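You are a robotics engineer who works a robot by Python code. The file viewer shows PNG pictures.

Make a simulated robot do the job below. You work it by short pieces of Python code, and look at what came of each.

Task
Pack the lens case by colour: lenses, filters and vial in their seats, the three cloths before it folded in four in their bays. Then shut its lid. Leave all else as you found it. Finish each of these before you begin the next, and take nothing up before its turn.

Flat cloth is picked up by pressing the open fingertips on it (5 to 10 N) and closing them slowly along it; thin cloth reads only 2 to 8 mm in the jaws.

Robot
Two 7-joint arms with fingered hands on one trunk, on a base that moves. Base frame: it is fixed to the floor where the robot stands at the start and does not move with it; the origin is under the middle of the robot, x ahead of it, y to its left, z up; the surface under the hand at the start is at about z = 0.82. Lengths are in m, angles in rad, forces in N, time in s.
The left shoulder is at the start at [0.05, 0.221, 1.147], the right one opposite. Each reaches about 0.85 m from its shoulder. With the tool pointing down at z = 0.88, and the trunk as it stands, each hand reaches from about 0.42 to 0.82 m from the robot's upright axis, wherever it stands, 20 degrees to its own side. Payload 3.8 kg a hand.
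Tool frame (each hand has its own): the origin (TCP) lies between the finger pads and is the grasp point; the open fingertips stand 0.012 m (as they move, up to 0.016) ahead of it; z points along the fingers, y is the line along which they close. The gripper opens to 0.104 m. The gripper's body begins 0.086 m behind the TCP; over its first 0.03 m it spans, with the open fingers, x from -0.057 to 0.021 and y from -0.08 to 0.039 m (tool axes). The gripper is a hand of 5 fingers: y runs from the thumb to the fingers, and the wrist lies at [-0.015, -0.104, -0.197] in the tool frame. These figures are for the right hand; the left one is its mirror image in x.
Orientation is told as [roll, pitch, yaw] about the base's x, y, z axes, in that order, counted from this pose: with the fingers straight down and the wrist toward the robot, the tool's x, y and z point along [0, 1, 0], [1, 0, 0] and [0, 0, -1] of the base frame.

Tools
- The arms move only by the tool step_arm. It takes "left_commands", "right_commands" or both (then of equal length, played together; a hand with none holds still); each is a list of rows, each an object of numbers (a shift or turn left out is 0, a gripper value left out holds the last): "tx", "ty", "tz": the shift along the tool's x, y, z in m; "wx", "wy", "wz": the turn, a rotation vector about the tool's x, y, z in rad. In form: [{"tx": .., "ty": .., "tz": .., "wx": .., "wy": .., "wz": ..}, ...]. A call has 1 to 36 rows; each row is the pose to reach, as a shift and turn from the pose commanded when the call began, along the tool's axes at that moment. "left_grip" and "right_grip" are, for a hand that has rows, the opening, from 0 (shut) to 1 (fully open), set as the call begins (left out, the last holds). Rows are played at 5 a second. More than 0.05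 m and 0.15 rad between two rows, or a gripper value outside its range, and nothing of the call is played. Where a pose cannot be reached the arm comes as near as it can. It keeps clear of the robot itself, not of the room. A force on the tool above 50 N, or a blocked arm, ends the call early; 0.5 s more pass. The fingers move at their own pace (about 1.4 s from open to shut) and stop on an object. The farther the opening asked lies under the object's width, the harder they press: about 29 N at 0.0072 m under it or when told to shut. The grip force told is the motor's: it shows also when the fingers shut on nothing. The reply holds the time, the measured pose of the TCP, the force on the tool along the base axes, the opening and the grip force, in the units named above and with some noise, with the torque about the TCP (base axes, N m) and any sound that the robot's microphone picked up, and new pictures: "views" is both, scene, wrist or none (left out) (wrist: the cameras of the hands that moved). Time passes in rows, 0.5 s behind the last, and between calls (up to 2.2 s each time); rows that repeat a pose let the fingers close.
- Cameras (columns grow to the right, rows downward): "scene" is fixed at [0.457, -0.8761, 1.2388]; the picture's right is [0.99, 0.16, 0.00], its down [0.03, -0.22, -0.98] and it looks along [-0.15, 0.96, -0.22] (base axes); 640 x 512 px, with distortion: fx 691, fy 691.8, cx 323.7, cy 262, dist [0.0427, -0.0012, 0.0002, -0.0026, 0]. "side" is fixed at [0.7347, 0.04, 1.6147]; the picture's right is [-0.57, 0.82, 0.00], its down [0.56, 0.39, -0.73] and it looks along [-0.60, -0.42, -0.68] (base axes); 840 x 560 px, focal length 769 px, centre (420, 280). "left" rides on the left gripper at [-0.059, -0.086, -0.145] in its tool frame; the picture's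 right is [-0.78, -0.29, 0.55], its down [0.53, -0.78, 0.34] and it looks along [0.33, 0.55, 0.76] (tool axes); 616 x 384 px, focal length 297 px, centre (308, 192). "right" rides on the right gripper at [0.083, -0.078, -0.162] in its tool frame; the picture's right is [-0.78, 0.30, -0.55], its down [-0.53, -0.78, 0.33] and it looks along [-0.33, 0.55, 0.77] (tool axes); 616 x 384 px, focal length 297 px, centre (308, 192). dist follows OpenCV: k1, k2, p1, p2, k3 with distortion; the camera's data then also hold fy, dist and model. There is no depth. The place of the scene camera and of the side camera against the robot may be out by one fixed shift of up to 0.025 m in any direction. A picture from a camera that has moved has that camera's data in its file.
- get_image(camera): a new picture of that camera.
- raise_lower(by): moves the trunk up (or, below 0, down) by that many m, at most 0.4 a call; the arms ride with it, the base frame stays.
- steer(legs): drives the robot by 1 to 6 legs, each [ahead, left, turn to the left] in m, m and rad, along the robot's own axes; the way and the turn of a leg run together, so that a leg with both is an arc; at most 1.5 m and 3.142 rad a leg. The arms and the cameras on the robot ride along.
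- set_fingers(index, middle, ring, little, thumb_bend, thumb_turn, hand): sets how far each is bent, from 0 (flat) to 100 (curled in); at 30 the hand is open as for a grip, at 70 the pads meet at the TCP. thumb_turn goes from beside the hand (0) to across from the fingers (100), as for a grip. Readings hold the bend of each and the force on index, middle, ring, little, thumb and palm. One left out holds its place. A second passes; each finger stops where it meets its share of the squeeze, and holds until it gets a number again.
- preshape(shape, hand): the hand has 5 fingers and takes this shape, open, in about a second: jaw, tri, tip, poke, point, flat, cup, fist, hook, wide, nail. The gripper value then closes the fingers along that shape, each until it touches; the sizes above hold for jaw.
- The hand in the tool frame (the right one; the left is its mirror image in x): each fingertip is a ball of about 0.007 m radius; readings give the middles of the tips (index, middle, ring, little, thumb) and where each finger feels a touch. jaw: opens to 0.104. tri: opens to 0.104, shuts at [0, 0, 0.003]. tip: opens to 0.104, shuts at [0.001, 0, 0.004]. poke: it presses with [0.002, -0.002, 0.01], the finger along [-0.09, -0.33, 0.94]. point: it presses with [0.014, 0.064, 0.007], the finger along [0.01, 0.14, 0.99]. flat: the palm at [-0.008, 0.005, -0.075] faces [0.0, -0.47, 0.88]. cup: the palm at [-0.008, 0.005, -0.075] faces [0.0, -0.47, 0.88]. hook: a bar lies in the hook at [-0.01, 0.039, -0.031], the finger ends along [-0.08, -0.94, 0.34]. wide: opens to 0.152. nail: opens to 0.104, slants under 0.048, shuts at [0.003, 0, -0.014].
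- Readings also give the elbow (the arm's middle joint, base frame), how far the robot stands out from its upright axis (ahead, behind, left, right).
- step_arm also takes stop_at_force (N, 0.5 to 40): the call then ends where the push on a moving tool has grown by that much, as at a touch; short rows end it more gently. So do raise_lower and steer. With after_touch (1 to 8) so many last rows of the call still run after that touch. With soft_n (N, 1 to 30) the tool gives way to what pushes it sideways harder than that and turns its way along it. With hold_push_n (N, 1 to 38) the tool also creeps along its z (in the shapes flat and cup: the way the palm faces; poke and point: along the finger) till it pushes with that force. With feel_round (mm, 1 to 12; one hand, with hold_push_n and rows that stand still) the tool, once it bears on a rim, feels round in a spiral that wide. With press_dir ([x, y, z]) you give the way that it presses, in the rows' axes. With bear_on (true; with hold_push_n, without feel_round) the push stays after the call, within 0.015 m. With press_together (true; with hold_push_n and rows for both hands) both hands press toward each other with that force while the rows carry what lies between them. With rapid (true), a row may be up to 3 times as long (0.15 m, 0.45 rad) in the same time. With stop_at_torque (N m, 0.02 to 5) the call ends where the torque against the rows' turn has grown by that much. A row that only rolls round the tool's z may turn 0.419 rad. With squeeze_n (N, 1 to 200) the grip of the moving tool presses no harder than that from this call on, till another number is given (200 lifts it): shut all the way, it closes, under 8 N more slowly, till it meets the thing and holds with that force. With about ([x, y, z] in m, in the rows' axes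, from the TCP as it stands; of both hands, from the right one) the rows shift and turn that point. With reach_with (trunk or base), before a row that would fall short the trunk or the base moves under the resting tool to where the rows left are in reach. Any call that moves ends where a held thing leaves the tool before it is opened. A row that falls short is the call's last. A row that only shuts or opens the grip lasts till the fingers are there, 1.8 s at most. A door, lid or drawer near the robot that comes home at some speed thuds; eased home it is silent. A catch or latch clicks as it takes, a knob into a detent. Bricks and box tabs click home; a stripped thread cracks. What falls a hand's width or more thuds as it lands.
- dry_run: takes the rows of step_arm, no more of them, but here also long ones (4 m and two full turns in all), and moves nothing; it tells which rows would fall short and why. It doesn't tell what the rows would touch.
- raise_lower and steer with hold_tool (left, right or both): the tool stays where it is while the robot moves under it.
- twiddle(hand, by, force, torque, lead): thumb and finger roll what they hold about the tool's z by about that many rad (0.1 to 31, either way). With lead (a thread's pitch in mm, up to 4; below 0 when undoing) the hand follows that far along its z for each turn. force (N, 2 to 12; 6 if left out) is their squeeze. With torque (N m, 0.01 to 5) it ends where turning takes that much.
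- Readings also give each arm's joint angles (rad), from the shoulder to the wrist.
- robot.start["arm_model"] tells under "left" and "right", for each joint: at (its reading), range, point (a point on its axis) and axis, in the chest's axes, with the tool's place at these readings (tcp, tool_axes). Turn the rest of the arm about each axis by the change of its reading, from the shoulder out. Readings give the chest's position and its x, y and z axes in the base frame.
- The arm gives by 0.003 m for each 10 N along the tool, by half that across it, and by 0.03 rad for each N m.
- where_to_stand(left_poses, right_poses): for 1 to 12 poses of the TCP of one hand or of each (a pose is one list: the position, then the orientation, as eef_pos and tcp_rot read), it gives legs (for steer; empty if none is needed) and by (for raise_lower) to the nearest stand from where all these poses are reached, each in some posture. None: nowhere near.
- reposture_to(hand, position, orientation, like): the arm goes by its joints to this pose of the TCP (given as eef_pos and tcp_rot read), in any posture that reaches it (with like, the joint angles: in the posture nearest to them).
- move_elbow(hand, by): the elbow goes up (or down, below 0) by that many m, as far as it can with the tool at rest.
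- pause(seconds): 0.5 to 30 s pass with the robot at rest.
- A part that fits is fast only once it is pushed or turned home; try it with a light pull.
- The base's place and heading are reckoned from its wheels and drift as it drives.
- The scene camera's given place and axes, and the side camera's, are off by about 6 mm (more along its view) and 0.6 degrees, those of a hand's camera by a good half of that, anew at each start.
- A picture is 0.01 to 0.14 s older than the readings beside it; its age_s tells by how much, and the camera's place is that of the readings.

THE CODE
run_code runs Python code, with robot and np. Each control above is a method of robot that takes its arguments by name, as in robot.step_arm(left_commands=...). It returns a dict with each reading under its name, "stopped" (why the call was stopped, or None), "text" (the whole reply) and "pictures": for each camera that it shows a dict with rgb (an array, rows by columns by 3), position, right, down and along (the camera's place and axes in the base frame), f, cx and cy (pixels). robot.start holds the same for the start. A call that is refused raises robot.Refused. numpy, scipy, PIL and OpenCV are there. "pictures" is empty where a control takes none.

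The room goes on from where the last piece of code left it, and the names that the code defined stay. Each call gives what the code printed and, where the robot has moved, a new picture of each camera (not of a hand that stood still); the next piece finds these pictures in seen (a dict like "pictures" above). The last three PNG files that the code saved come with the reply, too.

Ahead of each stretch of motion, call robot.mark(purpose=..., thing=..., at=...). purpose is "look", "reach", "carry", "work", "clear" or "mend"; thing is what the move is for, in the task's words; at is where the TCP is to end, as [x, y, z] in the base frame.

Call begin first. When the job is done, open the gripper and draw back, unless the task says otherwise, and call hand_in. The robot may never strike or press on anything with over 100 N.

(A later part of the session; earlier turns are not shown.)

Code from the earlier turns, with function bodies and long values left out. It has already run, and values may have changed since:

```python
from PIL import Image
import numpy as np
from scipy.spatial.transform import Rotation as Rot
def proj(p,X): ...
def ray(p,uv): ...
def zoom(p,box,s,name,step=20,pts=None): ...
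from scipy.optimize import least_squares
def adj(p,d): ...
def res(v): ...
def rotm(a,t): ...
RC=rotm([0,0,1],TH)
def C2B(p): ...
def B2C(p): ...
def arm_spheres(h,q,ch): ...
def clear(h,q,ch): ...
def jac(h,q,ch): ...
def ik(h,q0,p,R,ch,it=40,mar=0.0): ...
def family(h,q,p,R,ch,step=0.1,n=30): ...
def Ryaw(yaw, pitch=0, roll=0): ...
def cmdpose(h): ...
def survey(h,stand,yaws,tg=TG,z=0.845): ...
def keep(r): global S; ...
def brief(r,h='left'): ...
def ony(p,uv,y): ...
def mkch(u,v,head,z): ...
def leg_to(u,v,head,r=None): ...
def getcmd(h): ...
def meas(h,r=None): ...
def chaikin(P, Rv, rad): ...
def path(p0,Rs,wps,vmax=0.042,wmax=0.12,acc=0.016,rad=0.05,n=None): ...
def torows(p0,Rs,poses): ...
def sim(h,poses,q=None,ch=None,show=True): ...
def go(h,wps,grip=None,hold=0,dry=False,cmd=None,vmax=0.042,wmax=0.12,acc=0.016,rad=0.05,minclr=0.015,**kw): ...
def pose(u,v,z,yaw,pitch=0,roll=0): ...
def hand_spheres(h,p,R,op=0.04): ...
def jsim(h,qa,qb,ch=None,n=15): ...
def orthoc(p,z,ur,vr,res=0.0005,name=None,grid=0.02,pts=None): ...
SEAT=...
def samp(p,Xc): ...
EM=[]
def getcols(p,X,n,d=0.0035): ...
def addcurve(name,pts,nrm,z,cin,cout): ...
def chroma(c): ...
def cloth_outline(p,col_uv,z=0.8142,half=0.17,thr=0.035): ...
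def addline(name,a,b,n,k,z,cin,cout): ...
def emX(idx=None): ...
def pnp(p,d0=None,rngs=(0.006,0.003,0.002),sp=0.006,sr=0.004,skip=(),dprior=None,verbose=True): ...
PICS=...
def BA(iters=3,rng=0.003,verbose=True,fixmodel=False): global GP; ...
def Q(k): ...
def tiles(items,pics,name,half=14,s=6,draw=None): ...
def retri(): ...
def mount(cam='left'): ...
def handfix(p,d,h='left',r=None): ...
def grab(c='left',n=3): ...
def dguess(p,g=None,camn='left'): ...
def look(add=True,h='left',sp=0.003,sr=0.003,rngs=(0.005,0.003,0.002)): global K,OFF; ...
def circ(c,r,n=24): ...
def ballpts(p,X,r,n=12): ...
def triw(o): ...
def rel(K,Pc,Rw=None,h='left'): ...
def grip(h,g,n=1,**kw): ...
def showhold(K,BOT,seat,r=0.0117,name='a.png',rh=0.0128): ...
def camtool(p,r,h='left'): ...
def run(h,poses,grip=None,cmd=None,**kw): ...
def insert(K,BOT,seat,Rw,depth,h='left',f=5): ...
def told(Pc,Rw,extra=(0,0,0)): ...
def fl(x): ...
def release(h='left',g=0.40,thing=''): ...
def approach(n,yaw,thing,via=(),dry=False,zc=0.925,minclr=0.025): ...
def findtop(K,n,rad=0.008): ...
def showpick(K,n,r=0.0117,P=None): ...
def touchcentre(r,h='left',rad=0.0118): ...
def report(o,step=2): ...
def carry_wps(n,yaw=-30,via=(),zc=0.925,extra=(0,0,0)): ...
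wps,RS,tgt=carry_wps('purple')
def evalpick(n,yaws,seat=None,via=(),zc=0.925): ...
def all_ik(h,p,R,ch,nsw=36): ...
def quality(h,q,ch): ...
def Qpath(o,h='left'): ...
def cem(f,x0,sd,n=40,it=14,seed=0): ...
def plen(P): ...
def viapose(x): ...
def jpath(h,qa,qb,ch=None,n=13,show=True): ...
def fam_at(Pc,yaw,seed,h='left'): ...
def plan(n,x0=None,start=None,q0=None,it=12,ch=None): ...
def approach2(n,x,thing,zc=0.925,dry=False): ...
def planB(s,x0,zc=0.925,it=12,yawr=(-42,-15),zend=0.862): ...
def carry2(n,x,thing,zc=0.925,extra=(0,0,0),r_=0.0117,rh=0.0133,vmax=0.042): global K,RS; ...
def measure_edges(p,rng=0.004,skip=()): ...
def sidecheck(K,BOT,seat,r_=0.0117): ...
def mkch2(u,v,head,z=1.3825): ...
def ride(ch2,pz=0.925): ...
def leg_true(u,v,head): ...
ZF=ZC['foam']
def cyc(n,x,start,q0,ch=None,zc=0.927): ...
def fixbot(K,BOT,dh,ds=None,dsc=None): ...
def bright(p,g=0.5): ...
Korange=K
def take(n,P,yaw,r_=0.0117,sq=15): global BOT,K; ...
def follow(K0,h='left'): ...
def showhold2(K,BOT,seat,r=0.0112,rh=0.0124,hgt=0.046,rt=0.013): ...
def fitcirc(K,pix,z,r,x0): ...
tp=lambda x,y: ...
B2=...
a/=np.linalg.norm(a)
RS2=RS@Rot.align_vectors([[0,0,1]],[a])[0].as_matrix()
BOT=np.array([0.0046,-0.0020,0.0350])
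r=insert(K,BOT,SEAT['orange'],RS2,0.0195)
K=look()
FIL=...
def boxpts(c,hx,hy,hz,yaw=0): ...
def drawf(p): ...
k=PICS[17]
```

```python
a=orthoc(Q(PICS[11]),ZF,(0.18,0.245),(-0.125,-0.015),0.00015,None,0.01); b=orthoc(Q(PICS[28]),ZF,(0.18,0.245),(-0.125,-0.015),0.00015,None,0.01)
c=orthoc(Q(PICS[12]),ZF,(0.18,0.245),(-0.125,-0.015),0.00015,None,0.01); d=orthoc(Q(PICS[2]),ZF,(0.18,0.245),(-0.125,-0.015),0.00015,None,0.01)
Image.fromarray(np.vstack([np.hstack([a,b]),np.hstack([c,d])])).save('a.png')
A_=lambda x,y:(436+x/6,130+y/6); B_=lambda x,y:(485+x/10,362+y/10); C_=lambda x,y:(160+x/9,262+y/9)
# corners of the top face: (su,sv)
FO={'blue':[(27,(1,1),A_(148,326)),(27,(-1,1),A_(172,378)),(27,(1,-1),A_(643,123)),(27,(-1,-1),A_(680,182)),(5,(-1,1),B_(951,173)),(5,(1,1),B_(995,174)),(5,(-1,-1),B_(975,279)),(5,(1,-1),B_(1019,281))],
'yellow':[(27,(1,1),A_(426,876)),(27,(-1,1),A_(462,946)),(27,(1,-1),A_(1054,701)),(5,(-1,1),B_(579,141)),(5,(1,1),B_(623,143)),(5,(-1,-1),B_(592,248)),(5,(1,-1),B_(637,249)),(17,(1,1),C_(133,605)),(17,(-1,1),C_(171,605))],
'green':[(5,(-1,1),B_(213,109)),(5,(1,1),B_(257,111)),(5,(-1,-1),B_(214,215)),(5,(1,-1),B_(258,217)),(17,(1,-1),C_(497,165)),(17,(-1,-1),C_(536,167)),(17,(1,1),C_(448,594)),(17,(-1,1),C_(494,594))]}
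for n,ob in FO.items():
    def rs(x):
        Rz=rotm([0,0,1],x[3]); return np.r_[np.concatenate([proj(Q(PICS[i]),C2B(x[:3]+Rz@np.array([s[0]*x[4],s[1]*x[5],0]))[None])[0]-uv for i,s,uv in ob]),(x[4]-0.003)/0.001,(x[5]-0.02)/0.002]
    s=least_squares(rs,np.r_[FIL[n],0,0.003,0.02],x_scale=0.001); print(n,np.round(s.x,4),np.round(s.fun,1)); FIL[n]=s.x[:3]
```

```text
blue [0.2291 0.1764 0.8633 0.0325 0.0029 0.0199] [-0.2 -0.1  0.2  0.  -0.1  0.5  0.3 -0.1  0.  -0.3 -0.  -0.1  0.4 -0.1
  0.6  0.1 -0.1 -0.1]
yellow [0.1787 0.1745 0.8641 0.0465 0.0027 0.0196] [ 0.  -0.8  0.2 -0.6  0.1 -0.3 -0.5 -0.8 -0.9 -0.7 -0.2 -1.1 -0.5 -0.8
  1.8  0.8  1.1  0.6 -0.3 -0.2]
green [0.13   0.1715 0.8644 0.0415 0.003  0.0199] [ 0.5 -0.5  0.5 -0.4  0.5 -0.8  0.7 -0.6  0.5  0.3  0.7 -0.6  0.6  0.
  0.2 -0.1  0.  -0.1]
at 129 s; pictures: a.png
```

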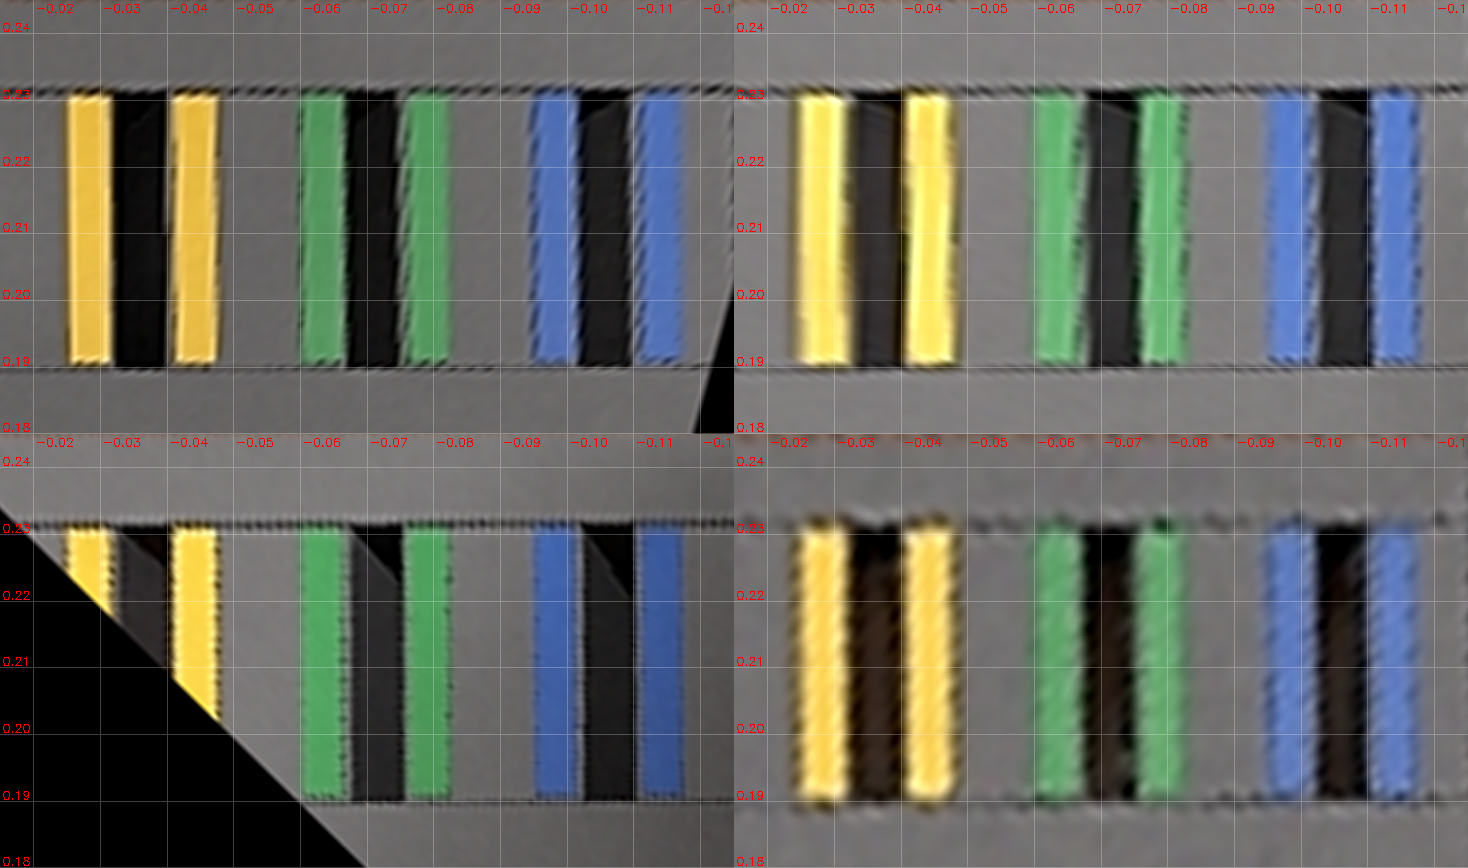

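```python
SLOT={n:np.array([0.2107,v,ZF]) for n,v in(('yellow',-0.0362),('green',-0.0712),('blue',-0.1062))}
FYAW=2.3; GF=0.0345  # TCP over the filter's foot
def cycF(n,x,start,q0,zc=0.927):
    it=FIL[n]; p0,R_0=start; up=p0.copy(); up[2]=max(zc,p0[2]+0.0005); Rw=Ryaw(np.radians(FYAW)); RS_=Ryaw(np.radians(-90)); s=SLOT[n]
    A=path(p0,R_0,[(up,R_0),viapose(x[0:6]),told([it[0],it[1],zc],Rw),told([it[0],it[1],it[2]-0.04+GF],Rw)],rad=0.06)
    B=path(*A[-1],[told([it[0],it[1],zc+0.003],Rw),viapose(x[6:12]),told([s[0],s[1],zc],RS_),told([s[0],s[1],0.862],RS_)],rad=0.05)
    return A,B,sim('left',A+B,q=q0,show=False)
def planF(n,x0,start=None,q0=None,it=12):
    start=start or meas('left'); q0=S['left_joint angles'] if q0 is None else q0
    def f(x):
        A,B,o=cycF(n,x,start,q0); d=Qpath(o); return sum(max(0,1-v)**2*20+max(0,1-v)*3 for v in d.values())+plen(A+B)*2
    v,x=cem(f,x0,[0.03,0.04,0.01,15,10,10]*2,30,it); A,B,o=cycF(n,x,start,q0); i=int(np.argmin([k[0] for k in o]))
    print(n,'cost %.2f'%v,np.round(x,2).tolist(),{k:round(float(v),2) for k,v in Qpath(o).items()},'len %.2f'%plen(A+B),'rows',len(A),len(B),'minclr row',i,'sph',o[i][1]); print('  pick q',np.round(o[len(A)-1][3],2),'end q',np.round(o[-1][3],2),np.round(o[-1][4],2))
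    return x,A,B,o
xf1,A,B,o=planF('blue',[0.22,0,0.93,0,0,0,0.22,0.03,0.93,-45,0,0],it=16)
xf2,A2,B2,o2=planF('green',[0.18,0.05,0.93,-45,0,0,0.17,0.05,0.93,-45,0,0],B[-1],o[-1][3],it=16)
xf3,A3,B3,o3=planF('yellow',[0.19,0.05,0.93,-45,0,0,0.19,0.07,0.93,-45,0,0],B2[-1],o2[-1][3],it=16)
```

```text
blue cost 2.33 [0.22, -0.07, 0.92, 1.7, 0.37, 0.87, 0.22, 0.03, 0.9, -52.68, -16.25, -0.49] {'clr': 1.55, 'q6': 1.01, 'lim': 1.76, 'elb': 3.91, 'dq': 1.14, 'err': 1.49} len 1.16 rows 15 19 minclr row 0 sph 27
  pick q [ 0.14  1.59 -1.42  1.95 -0.19 -0.85  2.54] end q [ 0.15  1.09 -0.78  1.62  1.39 -0.47 -0.61] [0.11 0.26 1.23]
green cost 2.48 [0.18, 0.01, 0.93, -34.79, -11.92, -3.74, 0.18, -0.01, 0.93, -43.2, -17.51, -5.99] {'clr': 1.47, 'q6': 1.0, 'lim': 1.31, 'elb': 5.02, 'dq': 1.0, 'err': 1.49} len 1.24 rows 18 19 minclr row 12 sph 47
  pick q [-0.37  1.53 -1.09  2.13 -0.34 -1.13  2.63] end q [-0.07  1.12 -0.57  1.66  1.46 -0.48 -0.73] [0.1  0.29 1.24]
yellow cost 5.91 [0.2, 0.04, 0.93, -37.87, -11.17, 3.75, 0.19, -0.06, 0.93, -47.36, -16.94, -7.78] {'clr': 1.94, 'q6': 0.74, 'lim': 1.37, 'elb': 5.11, 'dq': 0.8, 'err': 1.49} len 1.20 rows 18 19 minclr row 8 sph 47
  pick q [-0.32  1.58 -1.05  2.05 -0.27 -0.99  2.61] end q [-0.13  1.24 -0.62  1.68  1.68 -0.37 -0.88] [0.11 0.3  1.27]
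at 129 s; pictures: none, as the robot has not moved
```

```python
xg1,A,B,o=planF('yellow',[0.2,-0.05,0.93,0,0,0,0.19,0.0,0.93,-48,-17,-5],it=22)
xg2,A2,B2,o2=planF('green',xf2,B[-1],o[-1][3],it=12)
xg3,A3,B3,o3=planF('blue',[0.21,0.03,0.93,-45,-12,0,0.22,0.03,0.93,-52,-16,0],B2[-1],o2[-1][3],it=12)
```

```text
yellow cost 2.27 [0.22, -0.11, 0.93, 1.51, -1.25, 1.22, 0.19, 0.05, 0.92, -75.6, -31.56, -5.48] {'clr': 1.55, 'q6': 1.01, 'lim': 1.58, 'elb': 3.91, 'dq': 1.05, 'err': 1.49} len 1.13 rows 15 21 minclr row 0 sph 27
  pick q [ 0.08  1.57 -1.45  2.05 -0.27 -0.99  2.61] end q [-0.3   1.11 -0.34  1.68  1.53 -0.5  -0.86] [0.08 0.31 1.24]
green cost 2.48 [0.2, 0.07, 0.93, -46.01, -38.48, 2.13, 0.15, 0.01, 0.94, -45.45, -24.39, -10.22] {'clr': 1.55, 'q6': 1.0, 'lim': 1.38, 'elb': 5.02, 'dq': 1.01, 'err': 1.5} len 1.24 rows 21 20 minclr row 25 sph 47
  pick q [-0.18  1.53 -1.27  2.13 -0.34 -1.13  2.64] end q [-0.07  1.12 -0.57  1.66  1.46 -0.47 -0.73] [0.1  0.29 1.24]
blue cost 2.46 [0.22, 0.04, 0.93, -40.41, -22.31, 0.43, 0.22, 0.0, 0.93, -50.17, -11.32, -0.69] {'clr': 2.37, 'q6': 1.01, 'lim': 1.76, 'elb': 4.89, 'dq': 1.04, 'err': 1.49} len 1.23 rows 19 18 minclr row 31 sph 47
  pick q [-0.07  1.59 -1.22  1.95 -0.19 -0.85  2.55] end q [ 0.13  1.09 -0.76  1.62  1.39 -0.48 -0.61] [0.11 0.27 1.23]
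at 129 s; pictures: none, as the robot has not moved
```

```python
def approachF(n,x,g=None,zc=0.927):
    it=FIL[n]; Rw=Ryaw(np.radians(FYAW)); p0,R_0=meas('left'); up=p0.copy(); up[2]=max(zc,p0[2]+0.0005); ex=(0.003,0.002,-0.001)
    robot.mark(purpose='reach',thing=n+' filter',at=fl(told([it[0],it[1],it[2]-0.04+GF],Rw,ex)[0]))
    return go('left',[(up,R_0),viapose(x[0:6]),told([it[0],it[1],zc],Rw,ex),told([it[0],it[1],it[2]+0.03],Rw,ex)],rad=0.06,grip=g,minclr=0.03)
def showfil(K,n,name='a.png'):
    q=Q(K); c=proj(q,C2B(FIL[n])[None])[0].astype(int)
    zoom(q,(c[0]-75,c[1]-60,c[0]+75,c[1]+60),8,name,10,proj(q,C2B(boxpts(FIL[n],0.003,0.02,0.04,np.radians(FYAW)))))
release(g=0.40,thing='orange 10x eyepiece lens')
approachF('yellow',xg1)
K=look(); showfil(K,'yellow'); zoom(K['p'],(0,0,616,384),2,'b.png',0,K['M'][:,1:3]);
```

```text
t 130.6 stop None | uvz [ 0.216  -0.2443  0.862 ] rot [0.057, -0.012, -0.11] F [0.4, 0.1, 0.0] w 0.0409 g 0.0
   q [0.696, 0.464, -1.243, 1.281, 0.194, -1.414, 1.789] elbow [0.104 0.064 1.179] lid clr 0.069(27) chest [0.1216, -0.0196, 1.3823]
   tips [[-0.0081, 0.0272, 0.0038], [0.0098, 0.028, 0.0043], [0.0253, -0.0068, -0.0567], [0.037, -0.008, -0.064], [0.0, -0.0288, 0.0029]] ff [0.1, 0.1, 0.1, 0.0, 0.0, 0.1]
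t 134.0 stop None | uvz [0.1712 0.1813 0.8954] rot [0.002, 0.0, -0.072] F [0.1, 0.0, 0.2] w 0.0409 g 0.1
   q [0.077, 1.689, -1.435, 2.185, -0.236, -1.011, 2.594] elbow [0.12  0.324 1.389] lid clr 0.112(47) chest [0.1219, -0.0196, 1.3831]
   sim q [ 0.085  1.691 -1.444  2.185 -0.24  -1.006  2.595] rows 15
pnp n 17 med res 0.07 px d [ 1.6 -8.2  2.8 -2.9 -5.2 -2.2] sd [1.2 1.2 1.3 2.8 2.9 3.4]
true tcp [0.1773 0.175  0.8939] true-told [ 6.1 -6.3 -1.5] tool z in case [-3.0e-04  1.7e-03 -1.0e+00]
at 134 s; pictures: scene, left, side, a.png, b.png
```

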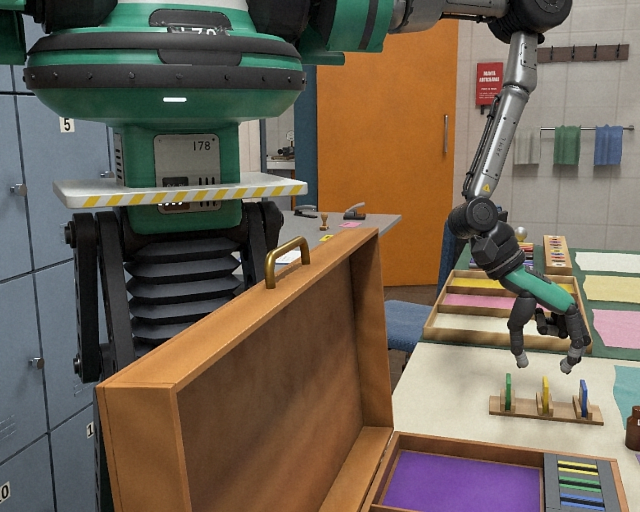

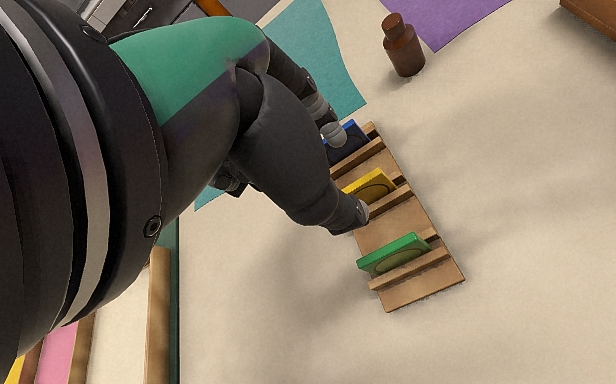

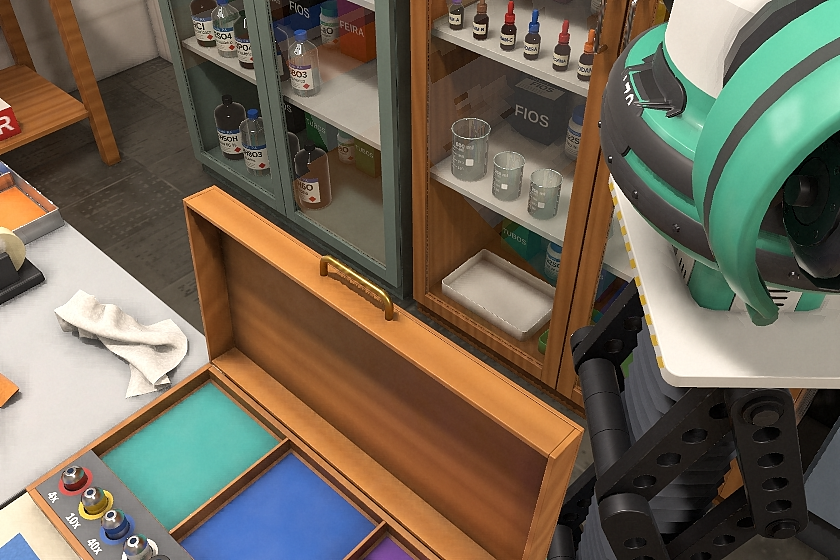

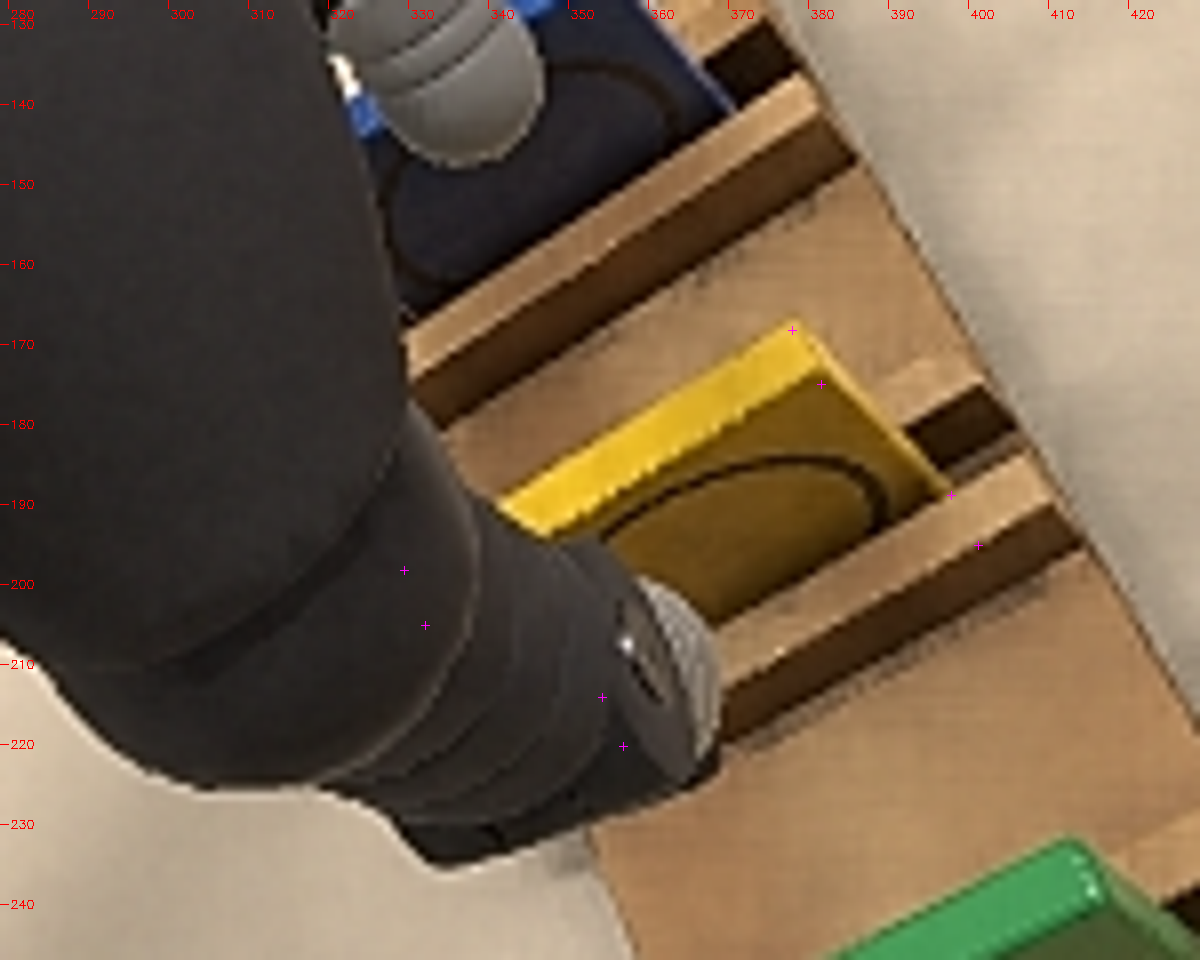

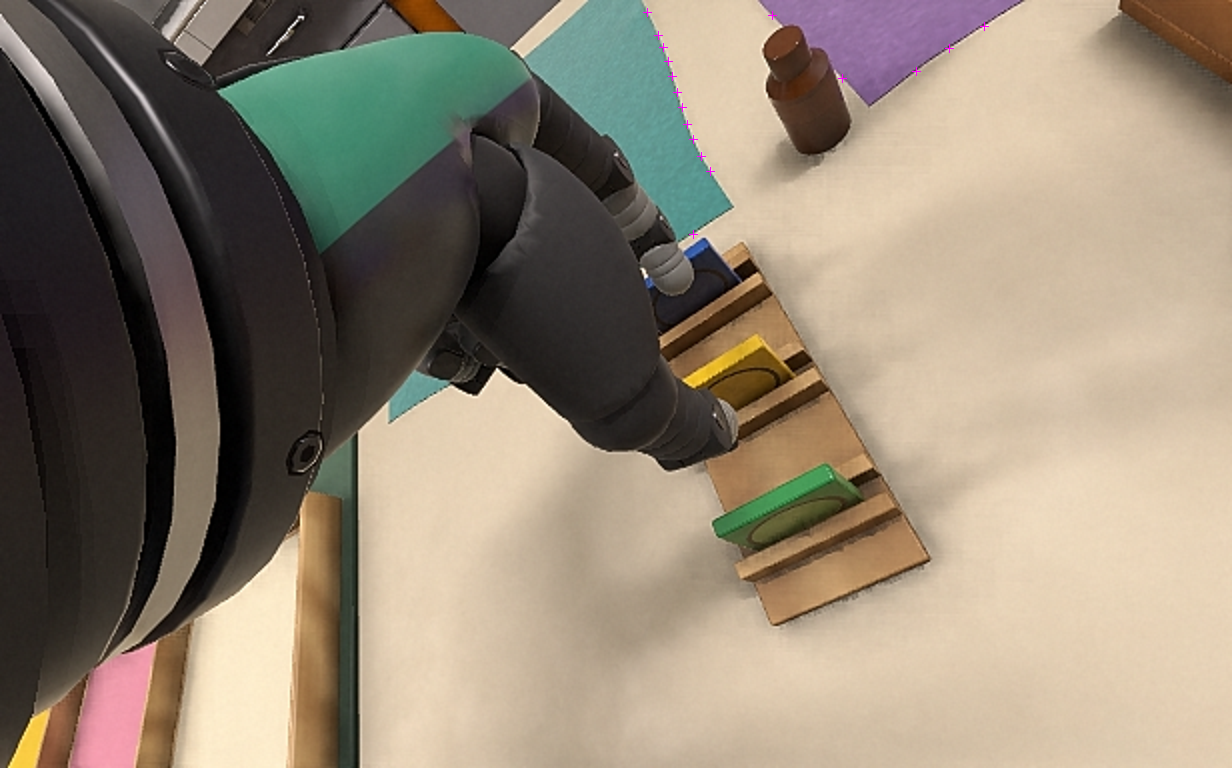

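```python
Kf=K
def takeF(n,dP=(0,0,0),sq=10):
    global K,PL
    K0=K; Rw=Ryaw(np.radians(FYAW)); c=FIL[n]+np.array(dP); pg=c+[0,0,-0.04+GF]; h0=B2C(K['tool'][0])[2]-pg[2]
    go('left',[rel(K,pg+[0,0,h0-0.01],Rw),rel(K,pg,Rw)],rad=0.01,acc=0.010,minclr=0.015,grip=0.2)
    r=grip('left',0,squeeze_n=sq); K=follow(K0); pt,Rt=K['tool']
    Rp=RC@rotm([0,0,1],np.radians(FYAW))  # plate axes: normal, along, up
    PL=((C2B(c-[0,0,0.04])-pt)@Rt,Rt.T@Rp); print('foot in tool',np.round(PL[0]*1e3,1),r['left_touch']); return r
def plate_pts(K,PL):
    pt,Rt=K['tool']; return pt+(PL[0]+np.array([[a*0.003,b*0.02,z] for z in(0.04,0) for a in(-1,1) for b in(-1,1)])@PL[1].T)@Rt.T
def showplate(K,PL,slot=None,g=0.7):
    X=plate_pts(K,PL); q=Q(K); c=proj(q,X).mean(0).astype(int)
    if slot is not None: X=np.vstack([X,C2B(boxpts(slot,0.02075,0.00385,0))[:4]])
    zoom(bright(q,g),(c[0]-55,c[1]-50,c[0]+55,c[1]+50),11,'a.png',10,proj(q,X))
    sc=adj(grab('scene',5),PICS[5]['d']); K['sc']=sc; c=proj(sc,X[:8]).mean(0).astype(int); zoom(sc,(c[0]-45,c[1]-45,c[0]+45,c[1]+40),11,'b.png',10,proj(sc,X))
r=takeF('yellow',(0.0009,-0.0003,0)); showplate(K,PL)
```

```text
t 135.3 stop None | uvz [0.1738 0.181  0.8599] rot [0.004, -0.002, -0.079] F [0.4, 0.0, -0.1] w 0.0217 g 0.0
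   q [0.068, 1.573, -1.438, 2.058, -0.262, -0.998, 2.595] elbow [0.121 0.321 1.355] lid clr 0.111(47) chest [0.1216, -0.0195, 1.3831]
   sim q [ 0.07   1.573 -1.441  2.06  -0.263 -0.997  2.598] rows 4
t 136.6 stop None | uvz [0.1738 0.181  0.8601] rot [0.004, -0.002, -0.079] F [0.1, 0.0, 0.0] w 0.0042 g 9.5
   q [0.068, 1.573, -1.438, 2.059, -0.262, -0.998, 2.594] elbow [0.121 0.321 1.355] lid clr 0.111(47) chest [0.1216, -0.0195, 1.3831]
   tips [[-0.0089, 0.0088, 0.0041], [0.0074, 0.0093, 0.0037], [0.0249, -0.0073, -0.057], [0.0361, -0.0079, -0.0628], [-0.0002, -0.0076, 0.0031]] ff [2.7, 2.8, 0.0, 0.0, 5.5, 0.0]
foot in tool [-0.5 -0.7 34.6] [[-0.0091, 0.0023, 0.0037], [0.008, 0.0033, 0.0045], None, None, [0.0002, -0.0025, 0.0032]]
at 137 s; pictures: scene, left, side, a.png, b.png
```

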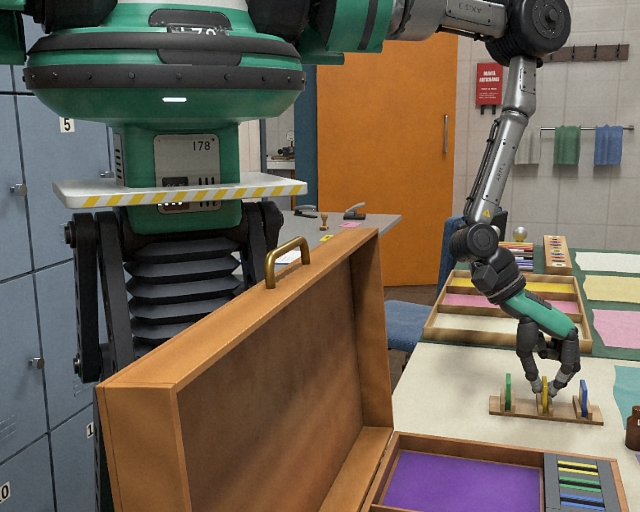

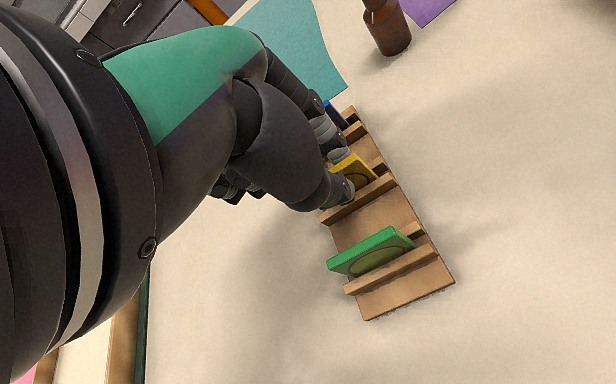

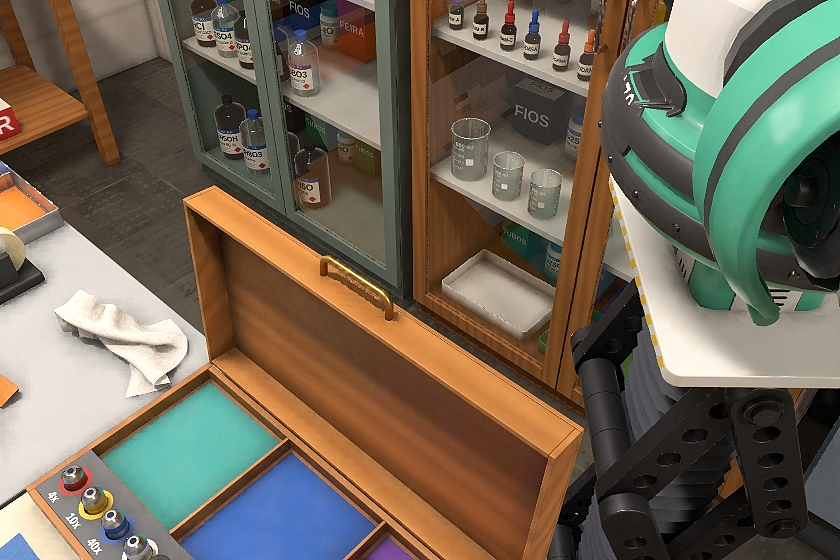

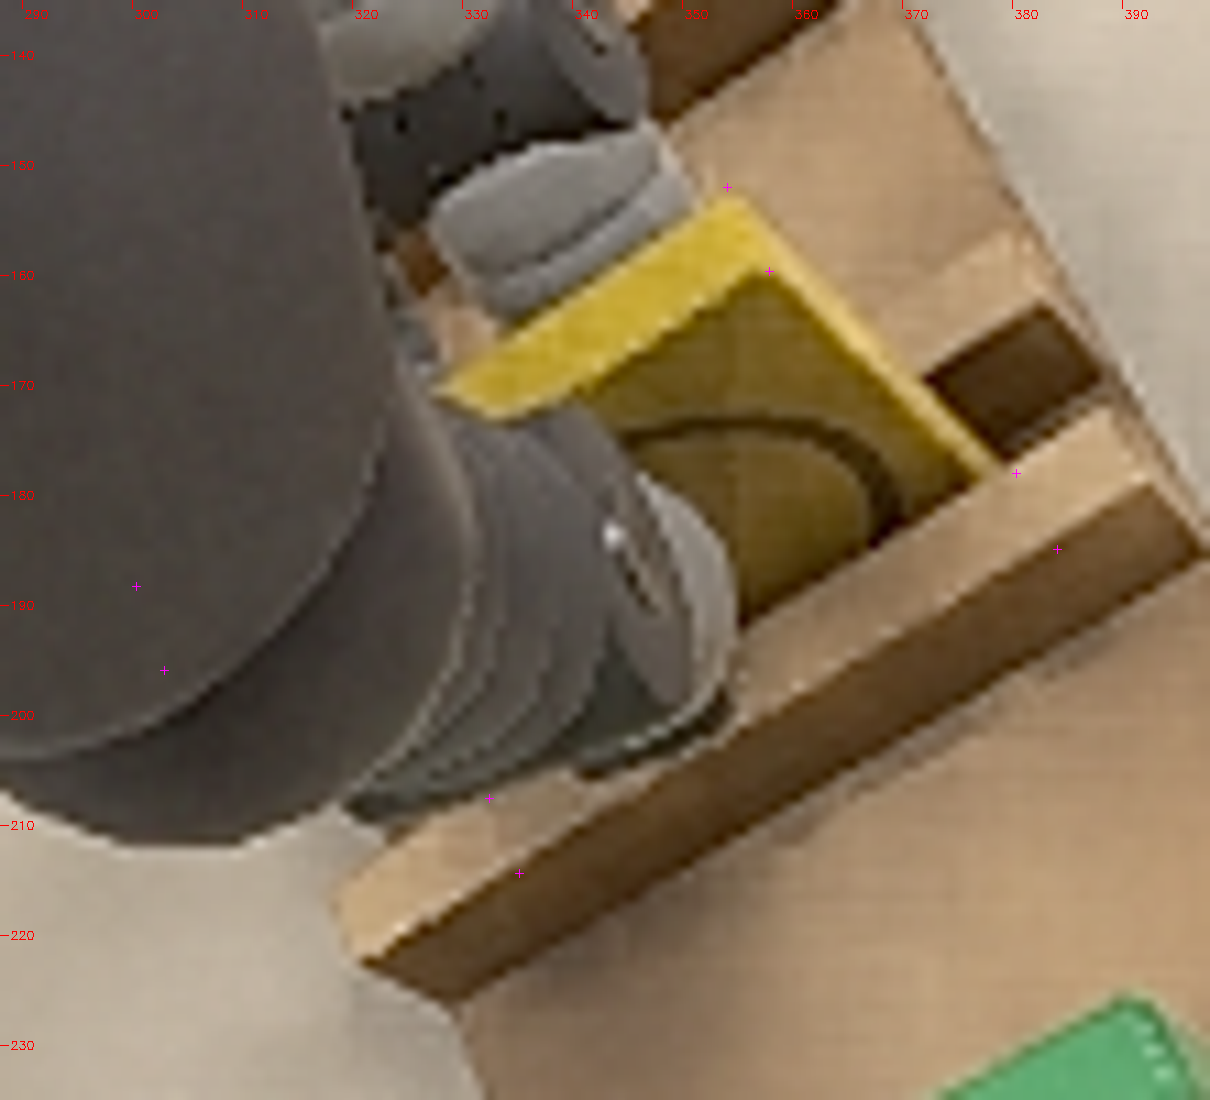

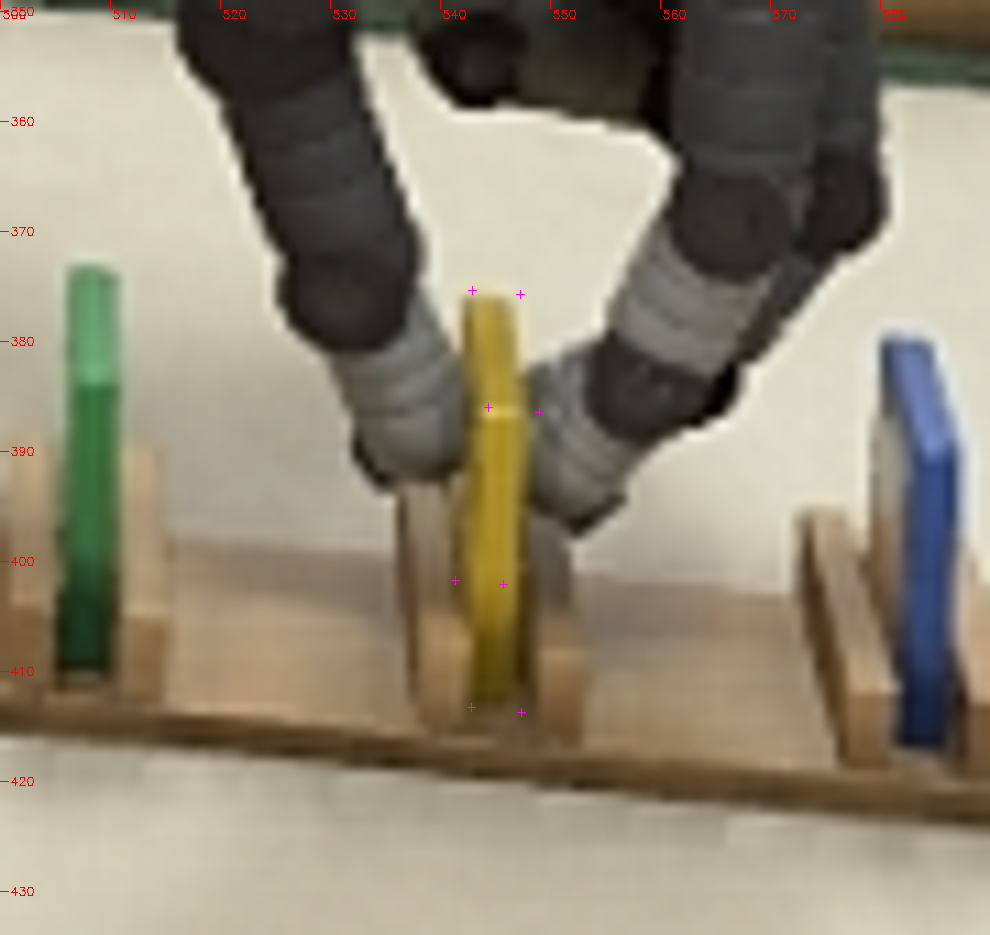

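```python
def planFB(n,x0,zc=0.93,it=10):
    p0,R_0=meas('left'); up=p0.copy(); up[2]=zc; RS_=Ryaw(np.radians(-90)); s=SLOT[n]
    def mk(x):
        B=path(p0,R_0,[(up,R_0),viapose(x),told([s[0],s[1],zc-0.003],RS_),told([s[0],s[1],0.862],RS_)],rad=0.04); return B,sim('left',B,show=False)
    def f(x):
        B,o=mk(x); d=Qpath(o); return sum(max(0,1-v)**2*20+max(0,1-v)*3 for v in d.values())+plen(B)*2
    v,x=cem(f,x0,[0.02,0.03,0.01,10,8,8],30,it); B,o=mk(x)
    print('cost %.2f'%v,np.round(x,2).tolist(),{k:round(float(v),2) for k,v in Qpath(o).items()},'rows',len(B),'end q',np.round(o[-1][3],2)); return x
def slotpose(PL,slot,hgt):
    "true tool pose (case-frame position, world rotation) that stands the plate square over the slot"
    Rp=RC@rotm([0,0,1],-np.pi/2); Rw=Rp@PL[1].T; return slot+[0,0,hgt]-RC.T@Rw@PL[0],Rw
def carryF(n,x,zc=0.93,extra=(0.001,0,0)):
    global K
    tgt,Rw=slotpose(PL,SLOT[n],0.009); p0,R_0=meas('left'); up=p0.copy(); up[2]=zc; t2=tgt.copy(); t2[2]=zc-0.003
    robot.mark(purpose='carry',thing=n+' filter',at=fl(told(tgt-[0,0,0.029],Rw)[0]))
    r=go('left',[(up,R_0),viapose(x),told(t2,Rw,extra),told(tgt,Rw,extra)],rad=0.04,minclr=0.03,acc=0.013)
    K=look(); showplate(K,PL,SLOT[n]); print(r['left_touch'],r['left_finger forces']); platerep(K,PL,SLOT[n]); return r
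def platerep(K,PL,slot):
    pt,Rt=K['tool']; print('foot-slot mm',np.round((B2C(pt+Rt@PL[0])-slot)*1e3,1),'plate rotvec (u,v,z) deg',np.round(np.degrees(Rot.from_matrix(RC.T@Rt@PL[1]@rotm([0,0,1],np.pi/2)).as_rotvec()),1))
x=planFB('yellow',xg1[6:12]); r=carryF('yellow',x)
```

```text
cost 1.20 [0.19, 0.07, 0.92, -72.55, -35.49, -6.65] {'clr': 2.48, 'q6': 1.01, 'lim': 1.65, 'elb': 5.1, 'dq': 1.01, 'err': 1.49} rows 21 end q [-0.32  1.09 -0.31  1.68  1.51 -0.52 -0.87]
t 141.4 stop None | uvz [ 0.2095 -0.0283  0.8921] rot [0.005, -0.004, -1.684] F [0.0, -0.2, -0.8] w 0.0028 g 9.9
   q [-0.271, 1.3, -0.443, 1.787, 1.607, -0.389, -0.766] elbow [0.107 0.314 1.288] lid clr 0.124(47) chest [0.122, -0.0196, 1.3818]
   sim q [-0.387  1.184 -0.25   1.778  1.518 -0.5   -0.78 ] rows 22
pnp n 108 med res 0.08 px d [-0.3 -5.3  2.1 -3.2 11.2 -3.5] sd [0.6 0.3 0.3 1.2 2.  0.8]
true tcp [ 0.2098 -0.0375  0.8893] true-told [ 0.4 -9.2 -2.8] tool z in case [-0.0034 -0.003  -1.    ]
[[-0.0082, 0.0031, 0.0024], [0.0092, 0.003, 0.0045], None, None, [-0.0004, -0.0025, 0.0031]] [4.2, 4.0, 0.0, 0.0, 8.3, 0.1]
foot-slot mm [-1.5 -0.7  6.7] plate rotvec (u,v,z) deg [-0.1  0.4  0.3]
at 141 s; pictures: scene, left, side, a.png, b.png
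```

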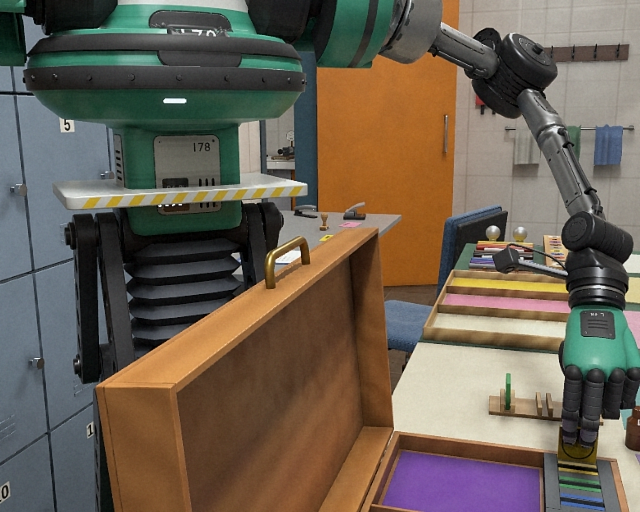

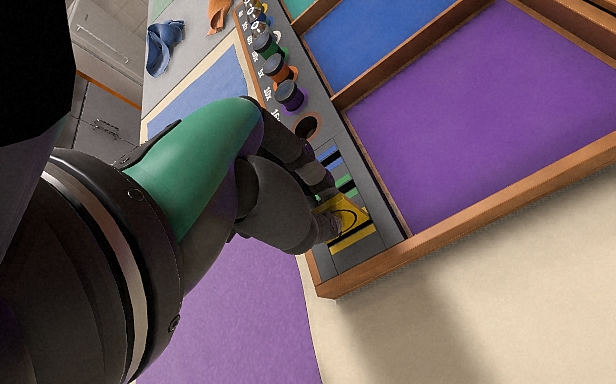

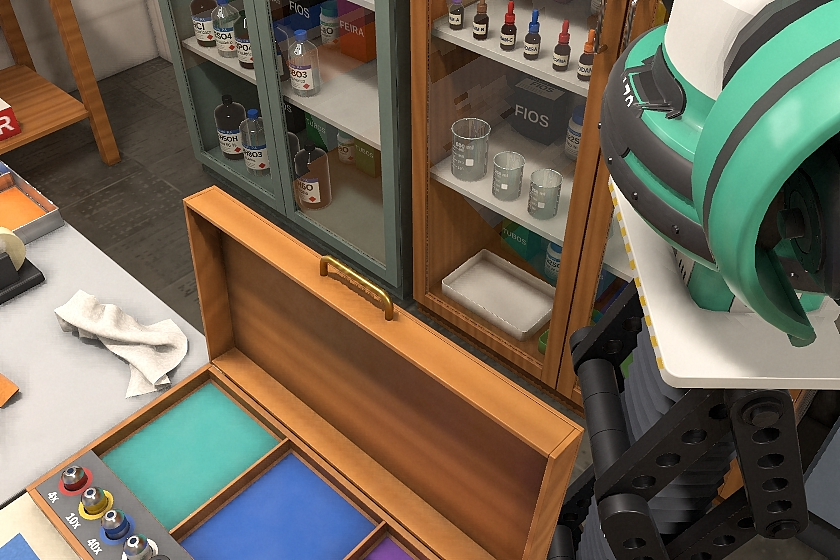

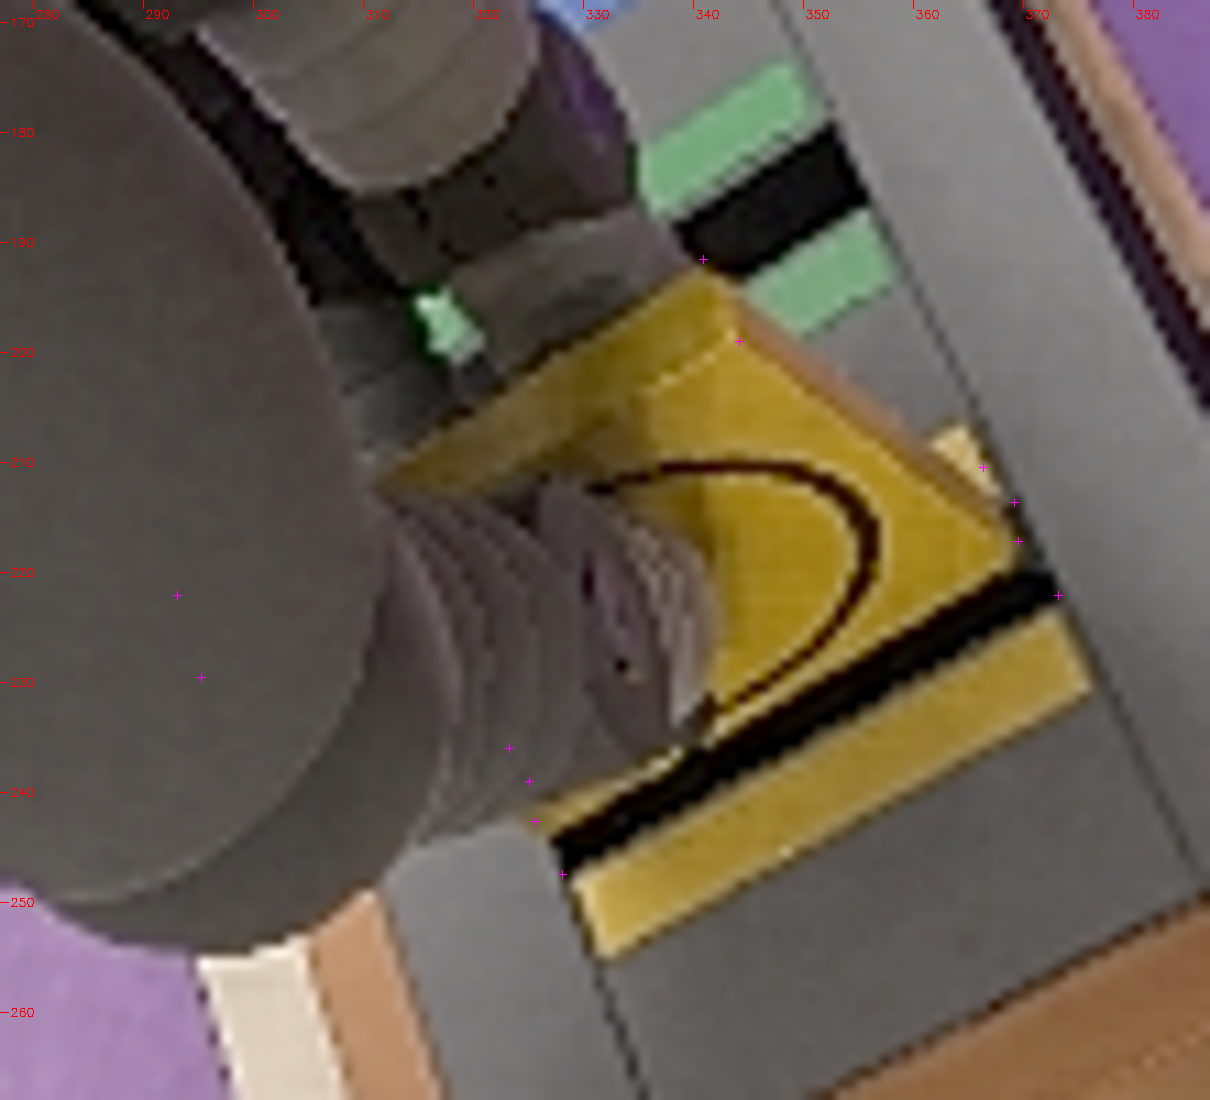

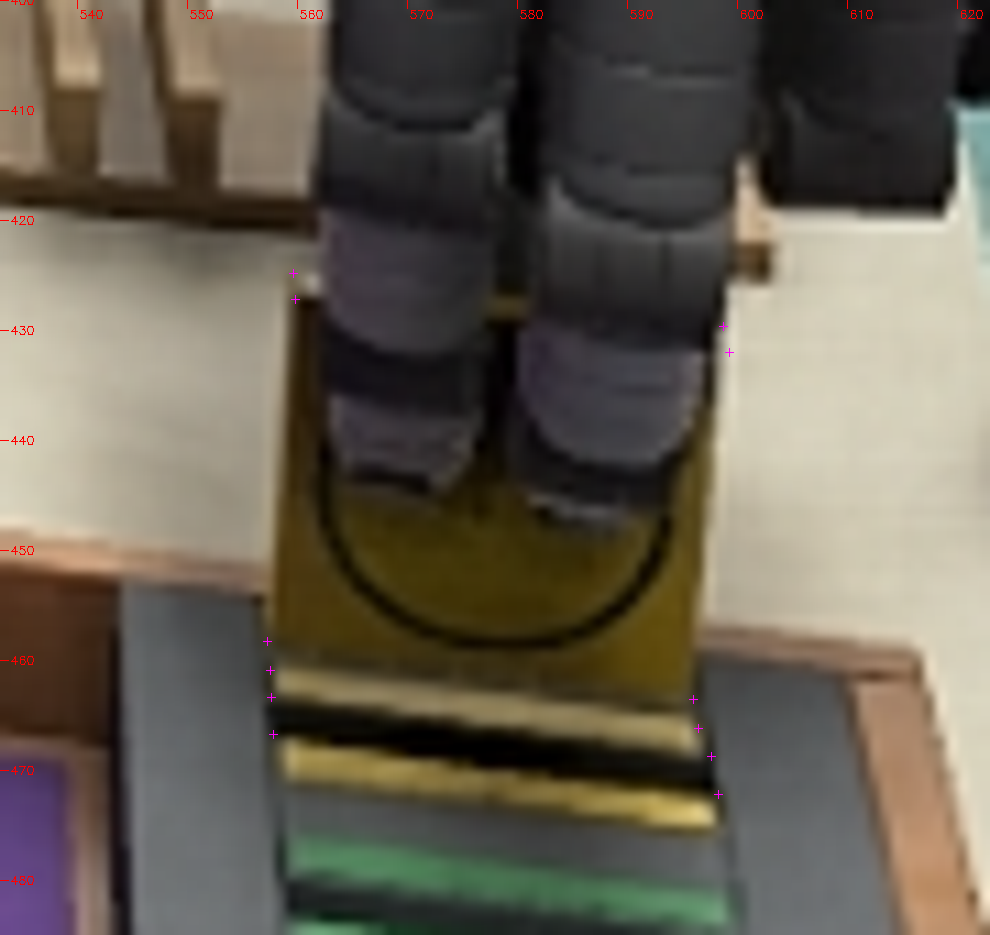

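```python
EDG={'top_far':((1,-1,1),(1,1,1)),'top_near':((-1,-1,1),(-1,1,1)),'bot_near':((-1,-1,0),(-1,1,0)),'bot_far':((1,-1,0),(1,1,0)),
     'r_near':((-1,-1,0),(-1,-1,1)),'r_far':((1,-1,0),(1,-1,1)),'l_near':((-1,1,0),(-1,1,1)),'l_far':((1,1,0),(1,1,1))}  # near = thumb side, r = toward the lid
def fitplate(K,PL,hand,scene,dsc=(0,0)):
    pt,Rt=K['tool']; q=Q(K); sc=K['sc']
    def mk(x): return PL[0]+x[:3],Rot.from_rotvec(x[3:]).as_matrix()@PL[1]
    def rs(x):
        P_=mk(x); r=[]
        for p,ob,d in((q,hand,(0,0)),(sc,scene,dsc)):
            for e,pts in ob.items():
                X=pt+(P_[0]+(np.array(EDG[e])*[0.003,0.02,0.04])@P_[1].T)@Rt.T; a,b=proj(p,X)+d; n=np.array([-(b-a)[1],(b-a)[0]]); n/=np.linalg.norm(n)
                r+=[(np.array(u)-a)@n/0.4 for u in pts]
        return np.r_[r,x[:3]/[0.0015,0.003,0.0012],x[3:]/[0.08,0.03,0.04]]
    s=least_squares(rs,np.zeros(6),x_scale=0.001); print('res px',np.round(s.fun[:-6]*0.4,1),'shift',np.round(s.x[:3]*1e3,1),'rot',np.round(np.degrees(s.x[3:]),1),'sd',np.round(np.sqrt(np.diag(np.linalg.inv(s.jac.T@s.jac)))*[1e3,1e3,1e3,57,57,57],1)); return mk(s.x)
def Z(x0,y0,s,d): return {k:[(x0+x/s,y0+y/s) for x,y in v] for k,v in d.items()}
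PL2=fitplate(K,PL,Z(277,168,11,{'top_far':[(400,468),(550,368),(690,272)],'top_near':[(650,391),(720,347)],'r_near':[(780,370),(900,462),(980,523)],'r_far':[(760,302),(900,415)],'bot_near':[(1000,575),(800,693),(570,828)]}),
  Z(533,400,11,{'r_near':[(288,320),(277,480),(268,620)],'l_far':[(719,400),(708,530),(699,680)],'bot_far':[(300,668),(500,692),(690,715)],'top_near':[(500,297)]}),(0.1,0.4))
platerep(K,PL2,SLOT['yellow']); showplate(K,PL2,SLOT['yellow'])
```

```text
res px [-0.5 -0.4 -0.1  0.6  0.5 -0.1 -0.1 -0.1  0.  -0.1 -0.1  0.1  0.3  0.
  0.   0.  -0.3 -0.4 -0.1  0.  -0.  -0.1  0.2] shift [-0.1 -2.  -0.5] rot [ 1.9  0.3 -1.1] sd [0.2 0.2 0.2 0.4 0.4 0.5]
foot-slot mm [-1.6  1.3  7.2] plate rotvec (u,v,z) deg [1.8 0.2 1.4]
at 141 s; pictures: a.png, b.png
```

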